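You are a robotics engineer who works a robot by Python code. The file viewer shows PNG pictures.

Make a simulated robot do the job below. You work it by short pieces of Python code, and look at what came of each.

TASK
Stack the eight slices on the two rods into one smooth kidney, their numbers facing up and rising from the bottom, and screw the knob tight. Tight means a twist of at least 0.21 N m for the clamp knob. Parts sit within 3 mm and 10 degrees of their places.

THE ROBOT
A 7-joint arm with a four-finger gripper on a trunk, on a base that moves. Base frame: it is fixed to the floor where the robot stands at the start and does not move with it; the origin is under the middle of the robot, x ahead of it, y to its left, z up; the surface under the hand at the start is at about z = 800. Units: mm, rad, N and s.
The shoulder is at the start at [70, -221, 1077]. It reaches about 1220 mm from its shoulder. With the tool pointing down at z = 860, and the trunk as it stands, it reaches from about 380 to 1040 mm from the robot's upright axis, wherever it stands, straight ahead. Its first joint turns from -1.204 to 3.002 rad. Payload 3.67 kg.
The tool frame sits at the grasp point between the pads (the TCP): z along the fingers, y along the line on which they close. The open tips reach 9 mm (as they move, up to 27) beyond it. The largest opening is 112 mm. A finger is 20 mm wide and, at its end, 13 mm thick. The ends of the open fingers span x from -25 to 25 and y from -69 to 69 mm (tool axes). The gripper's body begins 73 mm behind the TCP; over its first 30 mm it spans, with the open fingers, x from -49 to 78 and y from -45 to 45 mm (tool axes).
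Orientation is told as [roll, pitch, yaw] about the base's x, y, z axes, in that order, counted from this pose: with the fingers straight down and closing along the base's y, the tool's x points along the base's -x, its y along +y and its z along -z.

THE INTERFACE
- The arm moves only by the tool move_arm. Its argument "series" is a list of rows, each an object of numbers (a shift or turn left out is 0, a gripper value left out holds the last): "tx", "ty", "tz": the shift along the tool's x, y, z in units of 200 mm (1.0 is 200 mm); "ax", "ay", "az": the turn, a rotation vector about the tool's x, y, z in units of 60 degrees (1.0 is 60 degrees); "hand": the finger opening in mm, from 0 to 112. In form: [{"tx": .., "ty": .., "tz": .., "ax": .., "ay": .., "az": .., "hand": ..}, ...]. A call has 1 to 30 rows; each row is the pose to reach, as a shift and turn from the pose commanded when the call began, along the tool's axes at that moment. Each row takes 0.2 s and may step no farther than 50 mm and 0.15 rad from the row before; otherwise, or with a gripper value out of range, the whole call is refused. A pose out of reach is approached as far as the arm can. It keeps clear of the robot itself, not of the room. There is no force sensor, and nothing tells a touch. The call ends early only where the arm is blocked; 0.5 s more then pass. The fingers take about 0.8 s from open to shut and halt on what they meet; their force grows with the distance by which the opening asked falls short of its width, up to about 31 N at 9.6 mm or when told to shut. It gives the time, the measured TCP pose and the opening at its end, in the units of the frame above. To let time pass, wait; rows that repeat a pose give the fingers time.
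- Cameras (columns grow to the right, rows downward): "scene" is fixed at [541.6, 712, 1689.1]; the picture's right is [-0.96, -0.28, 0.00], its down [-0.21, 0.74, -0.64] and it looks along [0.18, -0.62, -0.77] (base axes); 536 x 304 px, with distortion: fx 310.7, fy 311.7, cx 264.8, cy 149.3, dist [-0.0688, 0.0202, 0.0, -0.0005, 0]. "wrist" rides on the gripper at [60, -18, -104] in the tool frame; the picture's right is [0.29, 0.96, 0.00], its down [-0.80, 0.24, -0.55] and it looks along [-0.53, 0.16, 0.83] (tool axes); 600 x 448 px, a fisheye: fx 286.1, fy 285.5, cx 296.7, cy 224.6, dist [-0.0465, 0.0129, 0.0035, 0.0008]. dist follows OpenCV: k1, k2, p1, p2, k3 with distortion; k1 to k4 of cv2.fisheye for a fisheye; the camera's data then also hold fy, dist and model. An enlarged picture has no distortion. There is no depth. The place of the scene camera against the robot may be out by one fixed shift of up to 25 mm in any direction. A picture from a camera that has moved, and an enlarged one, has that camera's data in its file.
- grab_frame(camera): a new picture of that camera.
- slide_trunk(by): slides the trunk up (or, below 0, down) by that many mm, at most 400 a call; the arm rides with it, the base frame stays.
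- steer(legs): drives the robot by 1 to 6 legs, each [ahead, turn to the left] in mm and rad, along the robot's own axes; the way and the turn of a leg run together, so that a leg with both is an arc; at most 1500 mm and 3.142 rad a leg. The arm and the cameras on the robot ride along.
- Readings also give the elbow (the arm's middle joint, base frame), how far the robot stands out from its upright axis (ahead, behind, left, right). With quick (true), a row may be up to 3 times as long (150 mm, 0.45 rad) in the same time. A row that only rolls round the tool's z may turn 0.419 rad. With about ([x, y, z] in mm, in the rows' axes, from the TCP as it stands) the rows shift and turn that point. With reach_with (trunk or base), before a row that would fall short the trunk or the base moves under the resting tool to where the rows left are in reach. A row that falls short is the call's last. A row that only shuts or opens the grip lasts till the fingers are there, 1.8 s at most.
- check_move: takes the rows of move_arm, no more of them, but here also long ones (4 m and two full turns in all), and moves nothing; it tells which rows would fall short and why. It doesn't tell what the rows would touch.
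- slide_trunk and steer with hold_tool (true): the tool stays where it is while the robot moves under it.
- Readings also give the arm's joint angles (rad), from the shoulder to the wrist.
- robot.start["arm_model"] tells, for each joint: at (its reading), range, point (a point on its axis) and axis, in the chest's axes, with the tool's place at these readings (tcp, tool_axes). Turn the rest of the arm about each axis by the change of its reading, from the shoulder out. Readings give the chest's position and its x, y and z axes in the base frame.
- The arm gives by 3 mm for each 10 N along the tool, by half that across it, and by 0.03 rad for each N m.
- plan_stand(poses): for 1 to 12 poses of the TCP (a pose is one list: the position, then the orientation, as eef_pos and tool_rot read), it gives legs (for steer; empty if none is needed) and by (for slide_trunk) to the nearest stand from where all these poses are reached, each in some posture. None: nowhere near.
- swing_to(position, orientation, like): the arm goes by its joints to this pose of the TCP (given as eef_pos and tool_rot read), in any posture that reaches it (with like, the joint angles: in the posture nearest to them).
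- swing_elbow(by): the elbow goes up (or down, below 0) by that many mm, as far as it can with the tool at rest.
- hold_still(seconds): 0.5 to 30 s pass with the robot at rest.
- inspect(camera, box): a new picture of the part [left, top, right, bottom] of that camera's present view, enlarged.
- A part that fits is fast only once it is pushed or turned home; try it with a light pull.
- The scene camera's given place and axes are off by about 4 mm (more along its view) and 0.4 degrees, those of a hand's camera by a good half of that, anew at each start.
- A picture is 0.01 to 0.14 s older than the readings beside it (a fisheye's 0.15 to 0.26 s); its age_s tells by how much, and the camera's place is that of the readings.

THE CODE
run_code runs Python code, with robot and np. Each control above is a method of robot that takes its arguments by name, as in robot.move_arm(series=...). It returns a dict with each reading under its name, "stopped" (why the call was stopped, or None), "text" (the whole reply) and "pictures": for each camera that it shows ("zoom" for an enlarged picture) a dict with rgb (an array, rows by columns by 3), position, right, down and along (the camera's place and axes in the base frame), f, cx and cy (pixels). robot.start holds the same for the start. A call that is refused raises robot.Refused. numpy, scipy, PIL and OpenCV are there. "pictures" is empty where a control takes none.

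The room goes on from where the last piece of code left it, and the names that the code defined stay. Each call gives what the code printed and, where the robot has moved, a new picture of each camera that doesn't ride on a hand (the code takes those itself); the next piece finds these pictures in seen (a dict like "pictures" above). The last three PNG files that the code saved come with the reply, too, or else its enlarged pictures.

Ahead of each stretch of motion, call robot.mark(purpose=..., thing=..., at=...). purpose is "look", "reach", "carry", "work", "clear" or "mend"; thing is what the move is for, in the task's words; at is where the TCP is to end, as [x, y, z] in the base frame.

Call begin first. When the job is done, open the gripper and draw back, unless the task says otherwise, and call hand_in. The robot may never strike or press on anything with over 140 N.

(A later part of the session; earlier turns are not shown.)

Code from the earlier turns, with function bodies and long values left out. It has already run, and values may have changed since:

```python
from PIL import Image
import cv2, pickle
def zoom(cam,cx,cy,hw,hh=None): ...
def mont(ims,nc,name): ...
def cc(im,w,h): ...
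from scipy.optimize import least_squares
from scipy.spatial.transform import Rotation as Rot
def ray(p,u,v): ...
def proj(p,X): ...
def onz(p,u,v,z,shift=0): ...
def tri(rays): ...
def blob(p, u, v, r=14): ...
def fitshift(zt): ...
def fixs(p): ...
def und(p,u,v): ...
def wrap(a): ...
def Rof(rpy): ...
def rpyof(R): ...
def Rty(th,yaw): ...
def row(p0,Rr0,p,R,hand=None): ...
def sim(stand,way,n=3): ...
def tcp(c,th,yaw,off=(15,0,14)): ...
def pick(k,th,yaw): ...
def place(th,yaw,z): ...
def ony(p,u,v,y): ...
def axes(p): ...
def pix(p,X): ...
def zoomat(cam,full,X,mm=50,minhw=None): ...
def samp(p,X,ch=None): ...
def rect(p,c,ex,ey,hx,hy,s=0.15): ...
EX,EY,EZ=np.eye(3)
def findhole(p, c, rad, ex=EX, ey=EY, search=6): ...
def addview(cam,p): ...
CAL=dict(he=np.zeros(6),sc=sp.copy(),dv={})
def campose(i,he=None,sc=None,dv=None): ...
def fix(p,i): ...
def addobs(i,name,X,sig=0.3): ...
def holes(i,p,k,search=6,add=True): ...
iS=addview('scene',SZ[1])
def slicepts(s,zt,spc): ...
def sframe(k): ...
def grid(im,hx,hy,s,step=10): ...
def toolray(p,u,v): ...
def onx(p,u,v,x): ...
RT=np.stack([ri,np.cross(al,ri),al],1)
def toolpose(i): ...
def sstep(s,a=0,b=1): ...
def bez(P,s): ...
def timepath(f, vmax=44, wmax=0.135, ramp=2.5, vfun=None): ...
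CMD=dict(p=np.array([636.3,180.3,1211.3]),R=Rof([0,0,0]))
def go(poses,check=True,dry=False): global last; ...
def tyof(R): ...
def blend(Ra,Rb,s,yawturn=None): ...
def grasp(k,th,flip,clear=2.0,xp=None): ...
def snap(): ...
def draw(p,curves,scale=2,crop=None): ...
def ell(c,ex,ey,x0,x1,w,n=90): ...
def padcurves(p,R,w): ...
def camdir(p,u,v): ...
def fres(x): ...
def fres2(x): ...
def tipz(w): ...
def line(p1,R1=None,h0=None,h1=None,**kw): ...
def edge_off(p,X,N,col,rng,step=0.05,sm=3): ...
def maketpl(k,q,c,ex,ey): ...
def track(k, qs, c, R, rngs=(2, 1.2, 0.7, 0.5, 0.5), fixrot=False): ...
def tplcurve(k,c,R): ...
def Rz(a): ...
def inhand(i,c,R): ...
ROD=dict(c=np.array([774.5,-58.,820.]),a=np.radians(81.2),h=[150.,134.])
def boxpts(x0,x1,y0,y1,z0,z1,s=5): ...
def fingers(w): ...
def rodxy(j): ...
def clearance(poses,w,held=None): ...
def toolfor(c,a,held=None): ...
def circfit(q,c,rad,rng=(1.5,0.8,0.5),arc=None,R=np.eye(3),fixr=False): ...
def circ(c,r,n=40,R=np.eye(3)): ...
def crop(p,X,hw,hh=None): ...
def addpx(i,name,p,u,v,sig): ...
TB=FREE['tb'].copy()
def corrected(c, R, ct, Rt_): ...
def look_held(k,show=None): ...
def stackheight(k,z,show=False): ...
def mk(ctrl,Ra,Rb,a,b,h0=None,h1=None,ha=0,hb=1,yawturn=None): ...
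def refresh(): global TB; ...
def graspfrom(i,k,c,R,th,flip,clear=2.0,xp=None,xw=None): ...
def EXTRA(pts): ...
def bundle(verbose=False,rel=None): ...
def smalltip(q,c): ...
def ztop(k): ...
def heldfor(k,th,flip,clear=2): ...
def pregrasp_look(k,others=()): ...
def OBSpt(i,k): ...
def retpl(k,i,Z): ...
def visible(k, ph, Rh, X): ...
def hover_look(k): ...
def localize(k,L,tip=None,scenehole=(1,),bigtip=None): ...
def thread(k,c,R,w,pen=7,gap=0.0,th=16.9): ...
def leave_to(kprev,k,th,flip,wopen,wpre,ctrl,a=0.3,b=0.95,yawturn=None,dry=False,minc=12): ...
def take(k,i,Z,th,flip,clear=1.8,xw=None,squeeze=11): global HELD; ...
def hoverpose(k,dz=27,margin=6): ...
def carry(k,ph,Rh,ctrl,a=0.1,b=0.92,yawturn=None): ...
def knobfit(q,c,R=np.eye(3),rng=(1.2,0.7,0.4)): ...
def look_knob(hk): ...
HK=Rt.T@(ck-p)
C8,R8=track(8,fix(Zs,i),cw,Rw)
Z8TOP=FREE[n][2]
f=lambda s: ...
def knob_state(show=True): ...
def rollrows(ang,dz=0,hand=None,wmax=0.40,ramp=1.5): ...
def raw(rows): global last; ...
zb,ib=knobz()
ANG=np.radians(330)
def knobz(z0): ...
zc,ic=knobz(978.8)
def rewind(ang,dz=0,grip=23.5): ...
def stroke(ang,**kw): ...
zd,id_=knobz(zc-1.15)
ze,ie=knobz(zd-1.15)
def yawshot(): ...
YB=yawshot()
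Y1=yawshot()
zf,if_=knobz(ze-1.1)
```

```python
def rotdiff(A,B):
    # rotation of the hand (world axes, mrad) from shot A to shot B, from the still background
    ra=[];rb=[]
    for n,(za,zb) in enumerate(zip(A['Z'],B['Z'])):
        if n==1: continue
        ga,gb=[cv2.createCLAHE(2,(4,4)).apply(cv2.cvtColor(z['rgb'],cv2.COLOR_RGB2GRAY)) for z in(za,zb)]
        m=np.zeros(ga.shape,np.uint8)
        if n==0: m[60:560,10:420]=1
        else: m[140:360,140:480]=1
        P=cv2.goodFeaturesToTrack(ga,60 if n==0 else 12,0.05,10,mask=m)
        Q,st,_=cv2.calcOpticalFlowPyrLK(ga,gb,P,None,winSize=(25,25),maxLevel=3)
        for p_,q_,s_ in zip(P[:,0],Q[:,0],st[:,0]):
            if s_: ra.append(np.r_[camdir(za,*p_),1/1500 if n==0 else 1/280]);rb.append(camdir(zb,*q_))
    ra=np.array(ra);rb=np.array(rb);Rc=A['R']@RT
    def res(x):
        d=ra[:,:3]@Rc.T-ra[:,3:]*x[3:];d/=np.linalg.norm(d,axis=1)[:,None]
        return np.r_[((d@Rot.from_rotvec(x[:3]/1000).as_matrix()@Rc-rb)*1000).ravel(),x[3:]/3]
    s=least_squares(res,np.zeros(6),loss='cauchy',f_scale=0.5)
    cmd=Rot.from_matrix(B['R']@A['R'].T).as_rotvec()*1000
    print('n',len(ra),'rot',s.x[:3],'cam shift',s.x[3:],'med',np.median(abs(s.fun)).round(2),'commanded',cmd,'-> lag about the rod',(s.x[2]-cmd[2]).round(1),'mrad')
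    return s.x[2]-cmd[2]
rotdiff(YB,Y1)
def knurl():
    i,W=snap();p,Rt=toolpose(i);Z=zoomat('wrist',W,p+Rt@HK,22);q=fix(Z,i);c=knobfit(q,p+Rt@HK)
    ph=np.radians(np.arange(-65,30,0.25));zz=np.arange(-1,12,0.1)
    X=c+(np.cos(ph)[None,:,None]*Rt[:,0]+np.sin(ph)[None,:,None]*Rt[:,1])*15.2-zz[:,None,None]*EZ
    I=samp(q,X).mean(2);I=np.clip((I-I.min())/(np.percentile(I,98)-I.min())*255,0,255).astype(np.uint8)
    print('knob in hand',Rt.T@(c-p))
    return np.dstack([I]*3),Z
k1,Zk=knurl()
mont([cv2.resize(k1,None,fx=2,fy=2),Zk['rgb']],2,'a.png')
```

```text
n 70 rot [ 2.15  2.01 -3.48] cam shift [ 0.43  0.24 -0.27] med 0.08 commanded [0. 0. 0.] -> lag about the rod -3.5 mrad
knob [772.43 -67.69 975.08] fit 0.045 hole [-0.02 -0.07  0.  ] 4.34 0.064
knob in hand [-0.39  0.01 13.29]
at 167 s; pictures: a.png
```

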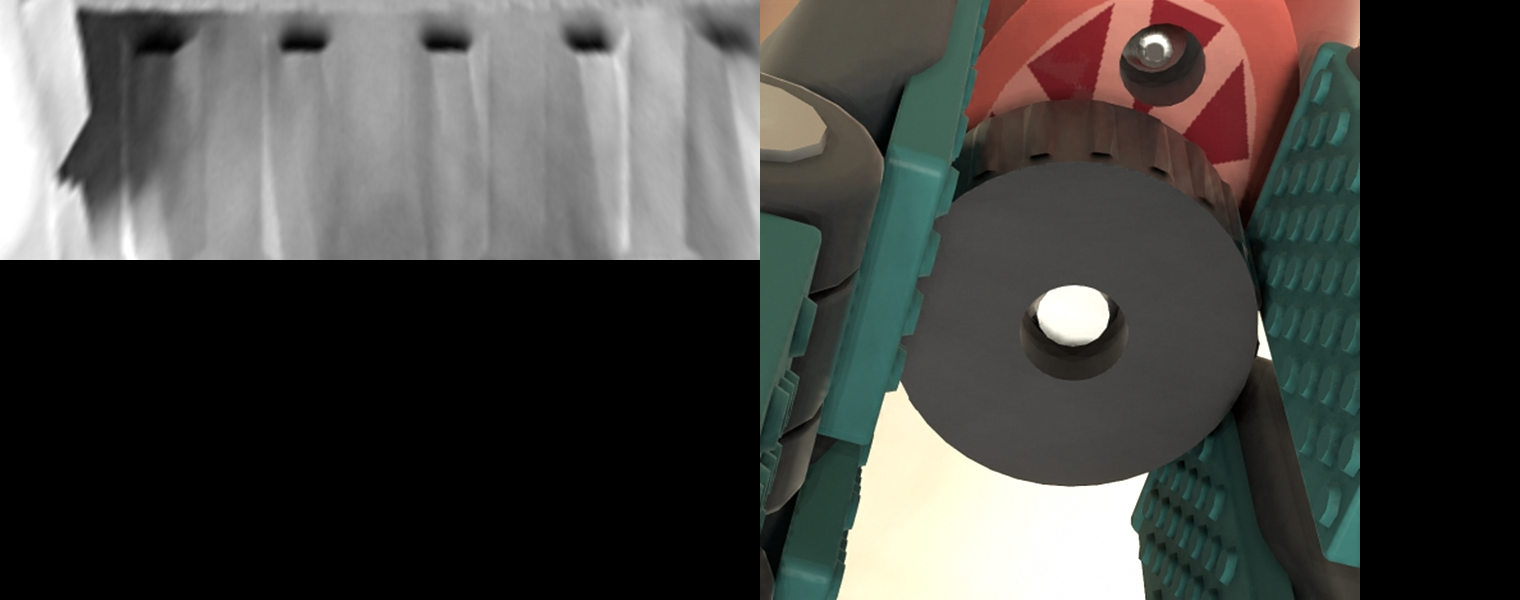

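```python
A2=np.radians(144)
robot.mark(purpose='work',thing='clamp knob',at=[float(x) for x in CMD['p']-[0,0,0.3]])
rewind(A2,0);raw(rollrows(A2,0.3,wmax=0.25))
Y2=yawshot();rotdiff(YB,Y2);rotdiff(Y1,Y2);print(Y2['q'],Y2['w'])
k2,Zk2=knurl();zg,ig=knobz(zf-0.3);print('advance',zf-zg)
mont([cv2.resize(np.r_[k1,k2],None,fx=2,fy=2),Zk2['rgb']],2,'a.png')
```

```text
11 rows t 170.4 stopped None err [0.89 0.9  0.18] rot err [-3.16  2.45  6.43] w 27.9 q [2.011, 0.66, 1.318, 1.988, -1.244, -1.463, 0.353]
12 rows t 173.3 stopped None err [0.49 1.4  1.08] rot err [ 4.   -0.14  0.7 ] w 27.8 q [2.239, 0.583, 1.035, 1.988, -1.101, -1.258, 2.782]
n 70 rot [-1.12  3.09  1.75] cam shift [ 0.32  0.46 -0.5 ] med 0.11 commanded [ 0.  0. -0.] -> lag about the rod 1.7 mrad
n 71 rot [-3.64  1.01  5.1 ] cam shift [-0.15  0.31 -0.24] med 0.07 commanded [ 0.  0. -0.] -> lag about the rod 5.1 mrad
[ 2.24  0.58  1.03  1.99 -1.1  -1.26  2.78] 27.8
knob [772.67 -66.89 974.14] fit 0.038 hole [ 0.   -0.12  0.  ] 4.29 0.082
knob in hand [-0.44 -0.04 13.59]
knob top 974.81 gap -0.31 r 4.19 fit 0.07 side 0.02
advance 0.2954395527959832
at 174 s; pictures: scene, a.png
```

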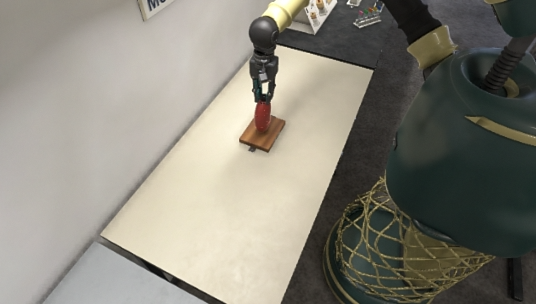

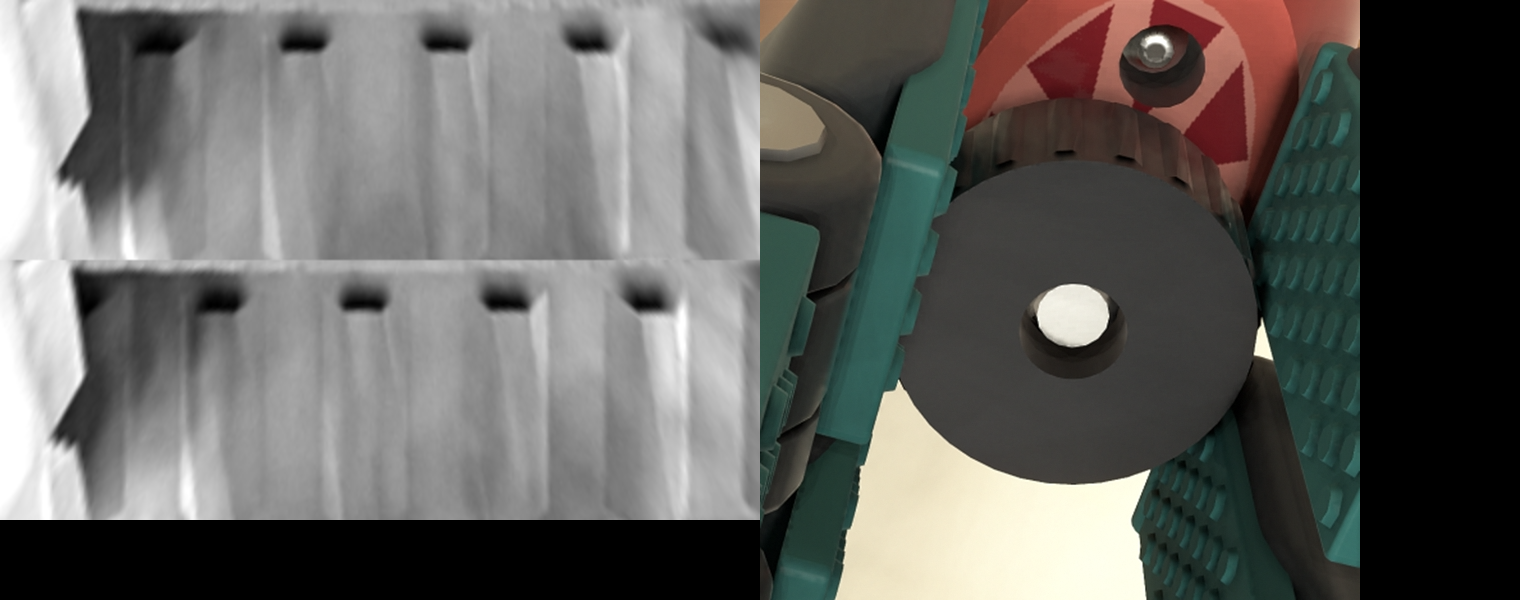

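```python
A3=np.radians(72)
robot.mark(purpose='work',thing='clamp knob',at=[float(x) for x in CMD['p']])
rewind(A3,0,grip=16)
k3,_=knurl()
raw(rollrows(np.radians(65),0,wmax=0.14))
robot.hold_still(seconds=0.5)
k4,_=knurl()
raw(rollrows(np.radians(7),0,wmax=0.1,ramp=0.5))
Y3=yawshot();rotdiff(YB,Y3);rotdiff(Y1,Y3);print(Y3['q'],Y3['w'])
k5,Zk5=knurl();zh,ih=knobz(zg-0.1);print('advance',zg-zh)
mont([cv2.resize(np.r_[k2,k3,k4,k5],None,fx=2,fy=2),Zk5['rgb']],2,'a.png')
```

```text
8 rows t 176.4 stopped None err [-0.71  1.6   0.98] rot err [3.84 1.8  3.06] w 27.8 q [2.11, 0.637, 1.199, 1.988, -1.183, -1.375, 1.58]
knob [773.84 -67.4  973.46] fit 0.041 hole [ 0.02 -0.02  0.  ] 4.38 0.03
knob in hand [-1.11  0.   14.54]
10 rows t 178.7 stopped None err [-0.31  2.    0.78] rot err [ 6.26 -2.41 18.52] w 27.8 q [2.225, 0.593, 1.056, 1.99, -1.115, -1.269, 2.653]
knob [772.38 -67.92 974.63] fit 0.069 hole [ 0.08 -0.18  0.  ] 4.23 0.078
knob in hand [-1.   -0.01 14.32]
2 rows t 179.8 stopped None err [-0.31  1.9   0.78] rot err [ 6.9  -4.18 18.69] w 27.8 q [2.236, 0.588, 1.042, 1.991, -1.108, -1.257, 2.768]
n 69 rot [ 3.67 -1.62 17.71] cam shift [-1.27  0.17  0.33] med 0.13 commanded [ 0.  0. -0.] -> lag about the rod 17.7 mrad
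n 70 rot [ 1.99 -3.19 21.3 ] cam shift [-1.57 -0.21  0.45] med 0.14 commanded [ 0.  0. -0.] -> lag about the rod 21.3 mrad
[ 2.24  0.59  1.04  1.99 -1.11 -1.26  2.77] 27.8
knob [772.47 -68.59 974.36] fit 0.028 hole [ 0.03 -0.17  0.  ] 4.25 0.074
knob in hand [-1.04  0.01 14.44]
knob top 974.69 gap -0.43 r 4.08 fit 0.104 side 0.03
advance 0.12096301433405188
at 180 s; pictures: scene, a.png
```

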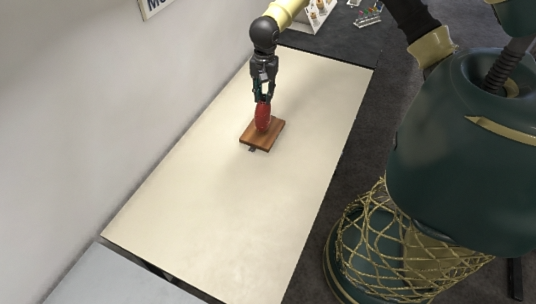

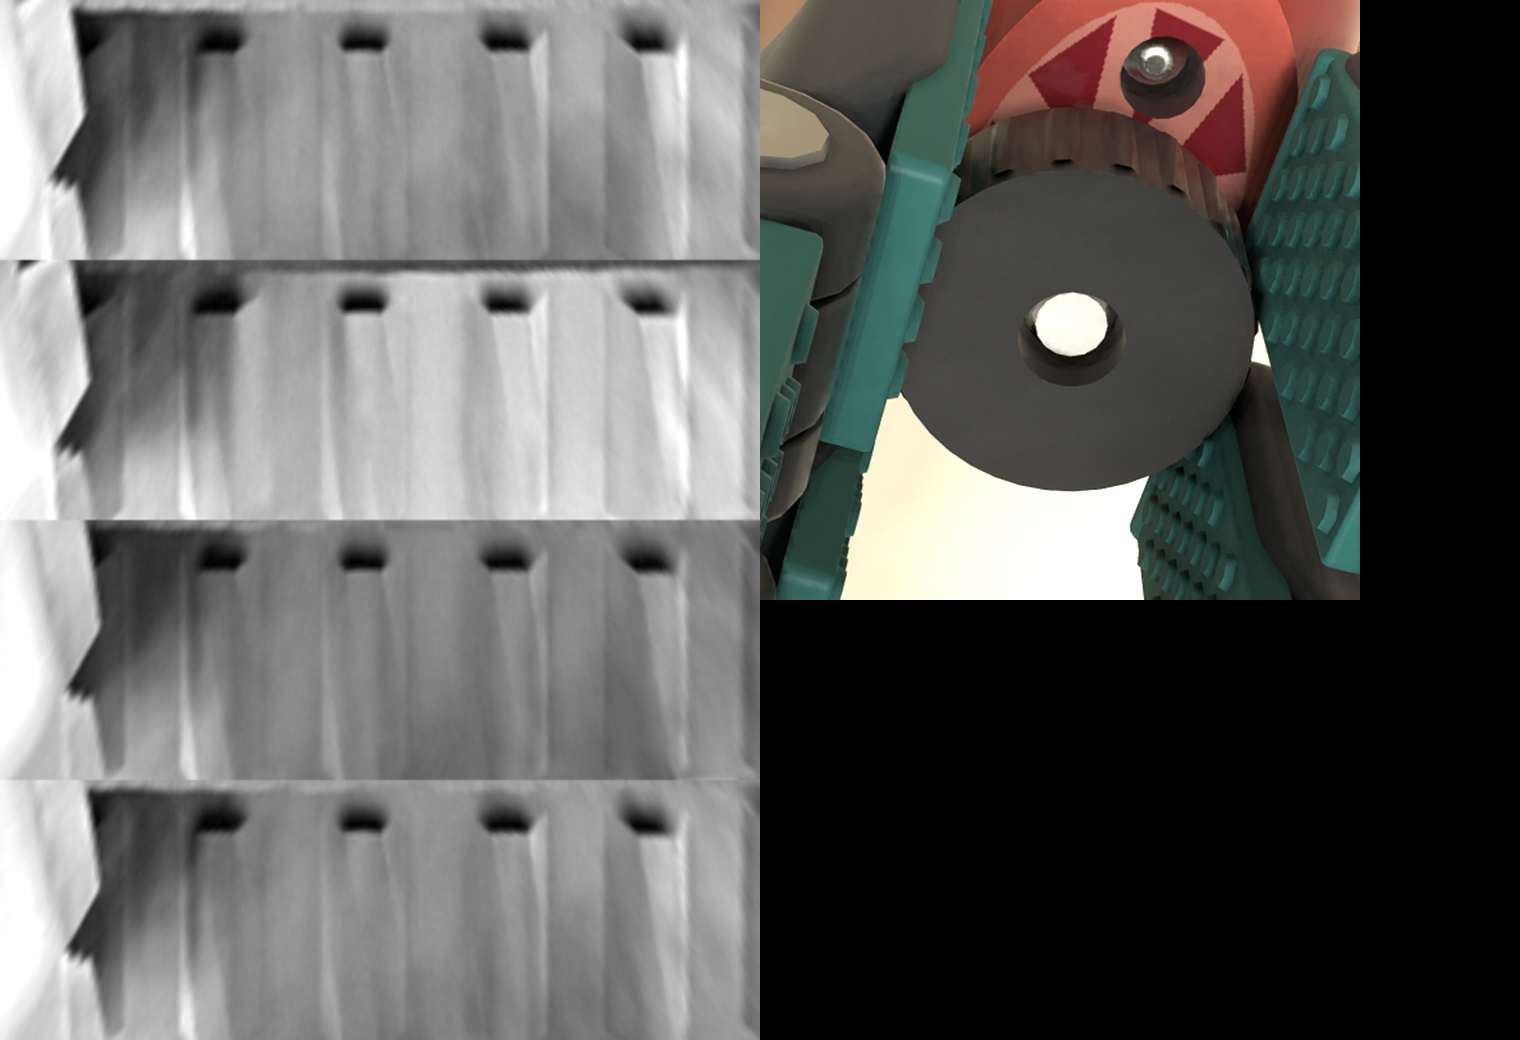

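```python
robot.mark(purpose='clear',thing='clamp knob',at=[float(x) for x in CMD['p']+[-60,0,130]])
raw([dict(hand=56)])
Y4=yawshot();rotdiff(Y3,Y4);rotdiff(YB,Y4)
k6,Zk6=knurl();zi,ii=knobz(zh)
mont([cv2.resize(np.r_[k5,k6],None,fx=2,fy=2),Zk6['rgb']],2,'a.png')
```

```text
1 rows t 181.0 stopped None err [1.39 1.5  0.68] rot err [ 0.   0.  -1.3] w 55.3 q [2.239, 0.586, 1.037, 1.991, -1.105, -1.26, 2.787]
n 68 rot [ -7.59   3.65 -19.11] cam shift [ 0.58 -0.54 -0.75] med 0.15 commanded [0. 0. 0.] -> lag about the rod -19.1 mrad
n 70 rot [-3.51  2.35 -1.28] cam shift [-0.59 -0.48 -0.45] med 0.06 commanded [ 0.  0. -0.] -> lag about the rod -1.3 mrad
knob [772.47 -67.87 974.35] fit 0.032 hole [ 0.03 -0.15  0.  ] 4.29 0.069
knob in hand [ 1.01  0.89 13.92]
knob top 974.68 gap -0.45 r 4.11 fit 0.067 side 0.07
at 181 s; pictures: scene, a.png
```

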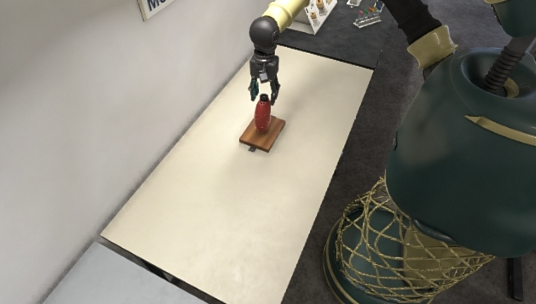

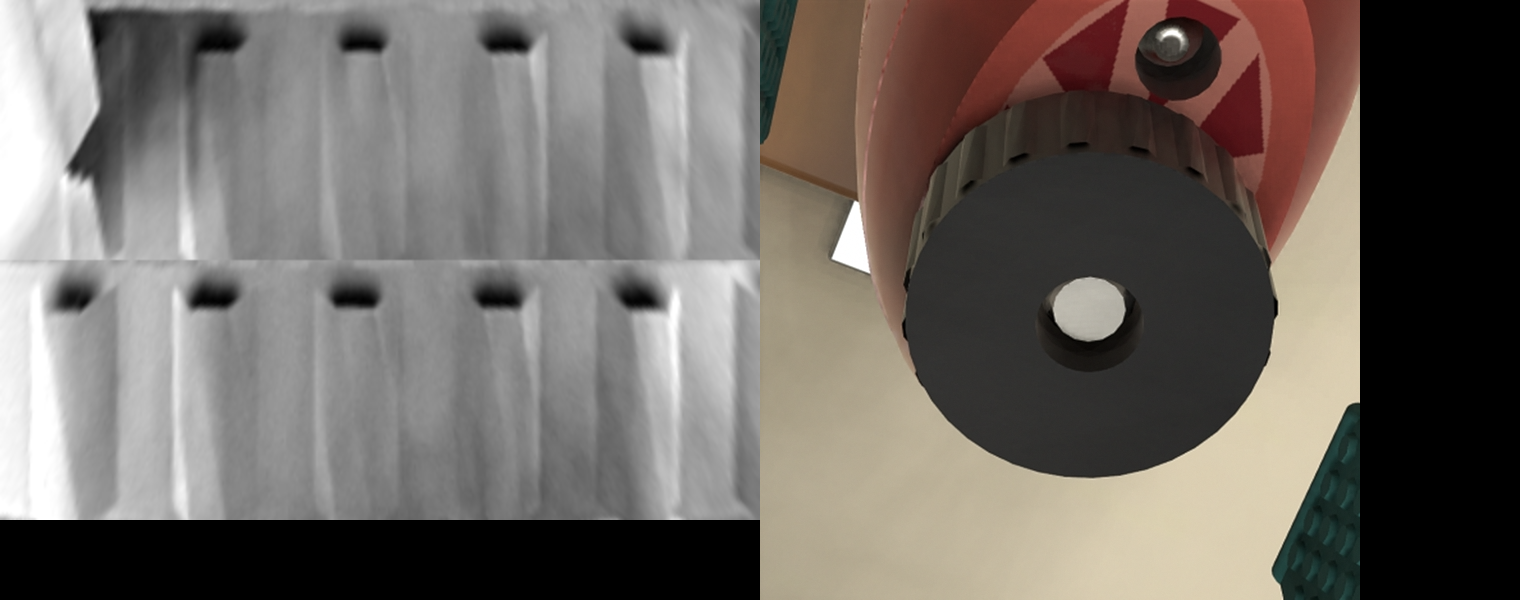

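```python
p0,Ra=CMD['p'].copy(),CMD['R'].copy();p1=p0+[-90,0,150]
robot.mark(purpose='clear',thing='clamp knob',at=[float(x) for x in p1])
go(timepath(mk([p0,p0+[0,0,110],p1],Ra,Ra,0,1,56,100,0.2,0.9)))
S=robot.grab_frame(camera='scene')['pictures']['scene'];za=zoomat('scene',S,ROD['c']+[0,0,80],175);zb_=zoomat('scene',S,ROD['c']+[0,0,120],50);zc_=zoomat('scene',S,ROD['c']+[0,0,30],50)
mont([cv2.resize(z['rgb'],None,fx=2,fy=2,interpolation=cv2.INTER_CUBIC) for z in (za,zb_,zc_)],1,'a.png')
_=knobz(zi)
```

```text
7 rows t 183.3 stopped None pos [681.4, -68.8, 1137.6] err [ 0.39 -0.2  -1.12] rot err [ 3.96 -1.14 -1.3 ] w 100.3 q [2.449, 0.648, 1.161, 2.059, -0.892, -1.431, 2.824] trunk [-525.0, 315.0]
knob top 974.53 gap -0.59 r 4.24 fit 0.074 side 0.06
at 183 s; pictures: scene, a.png
```

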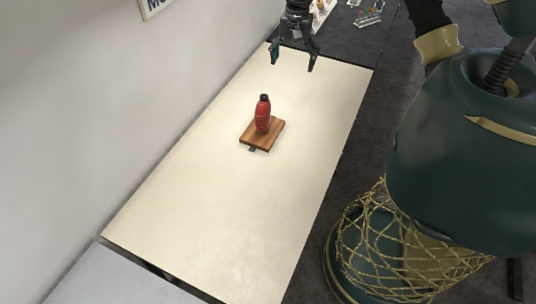

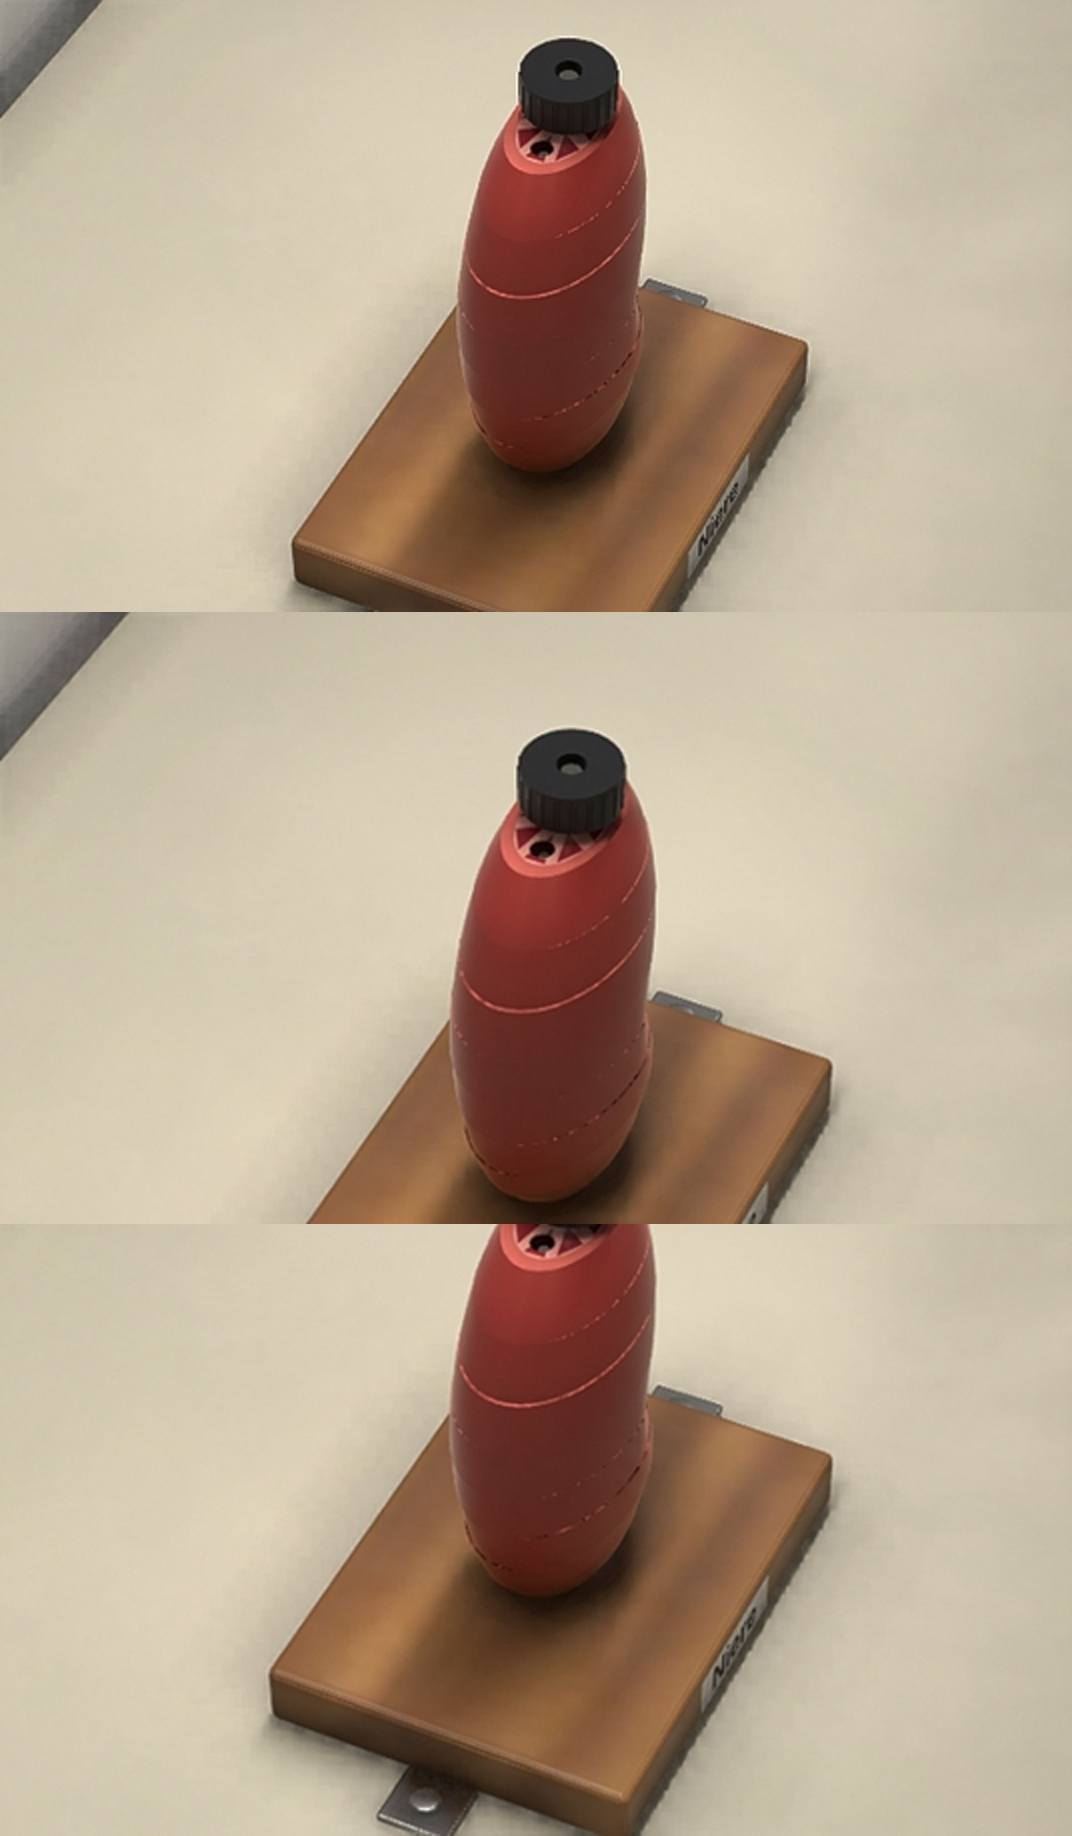

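Request:
hand_in()

```text
Handed in.
```

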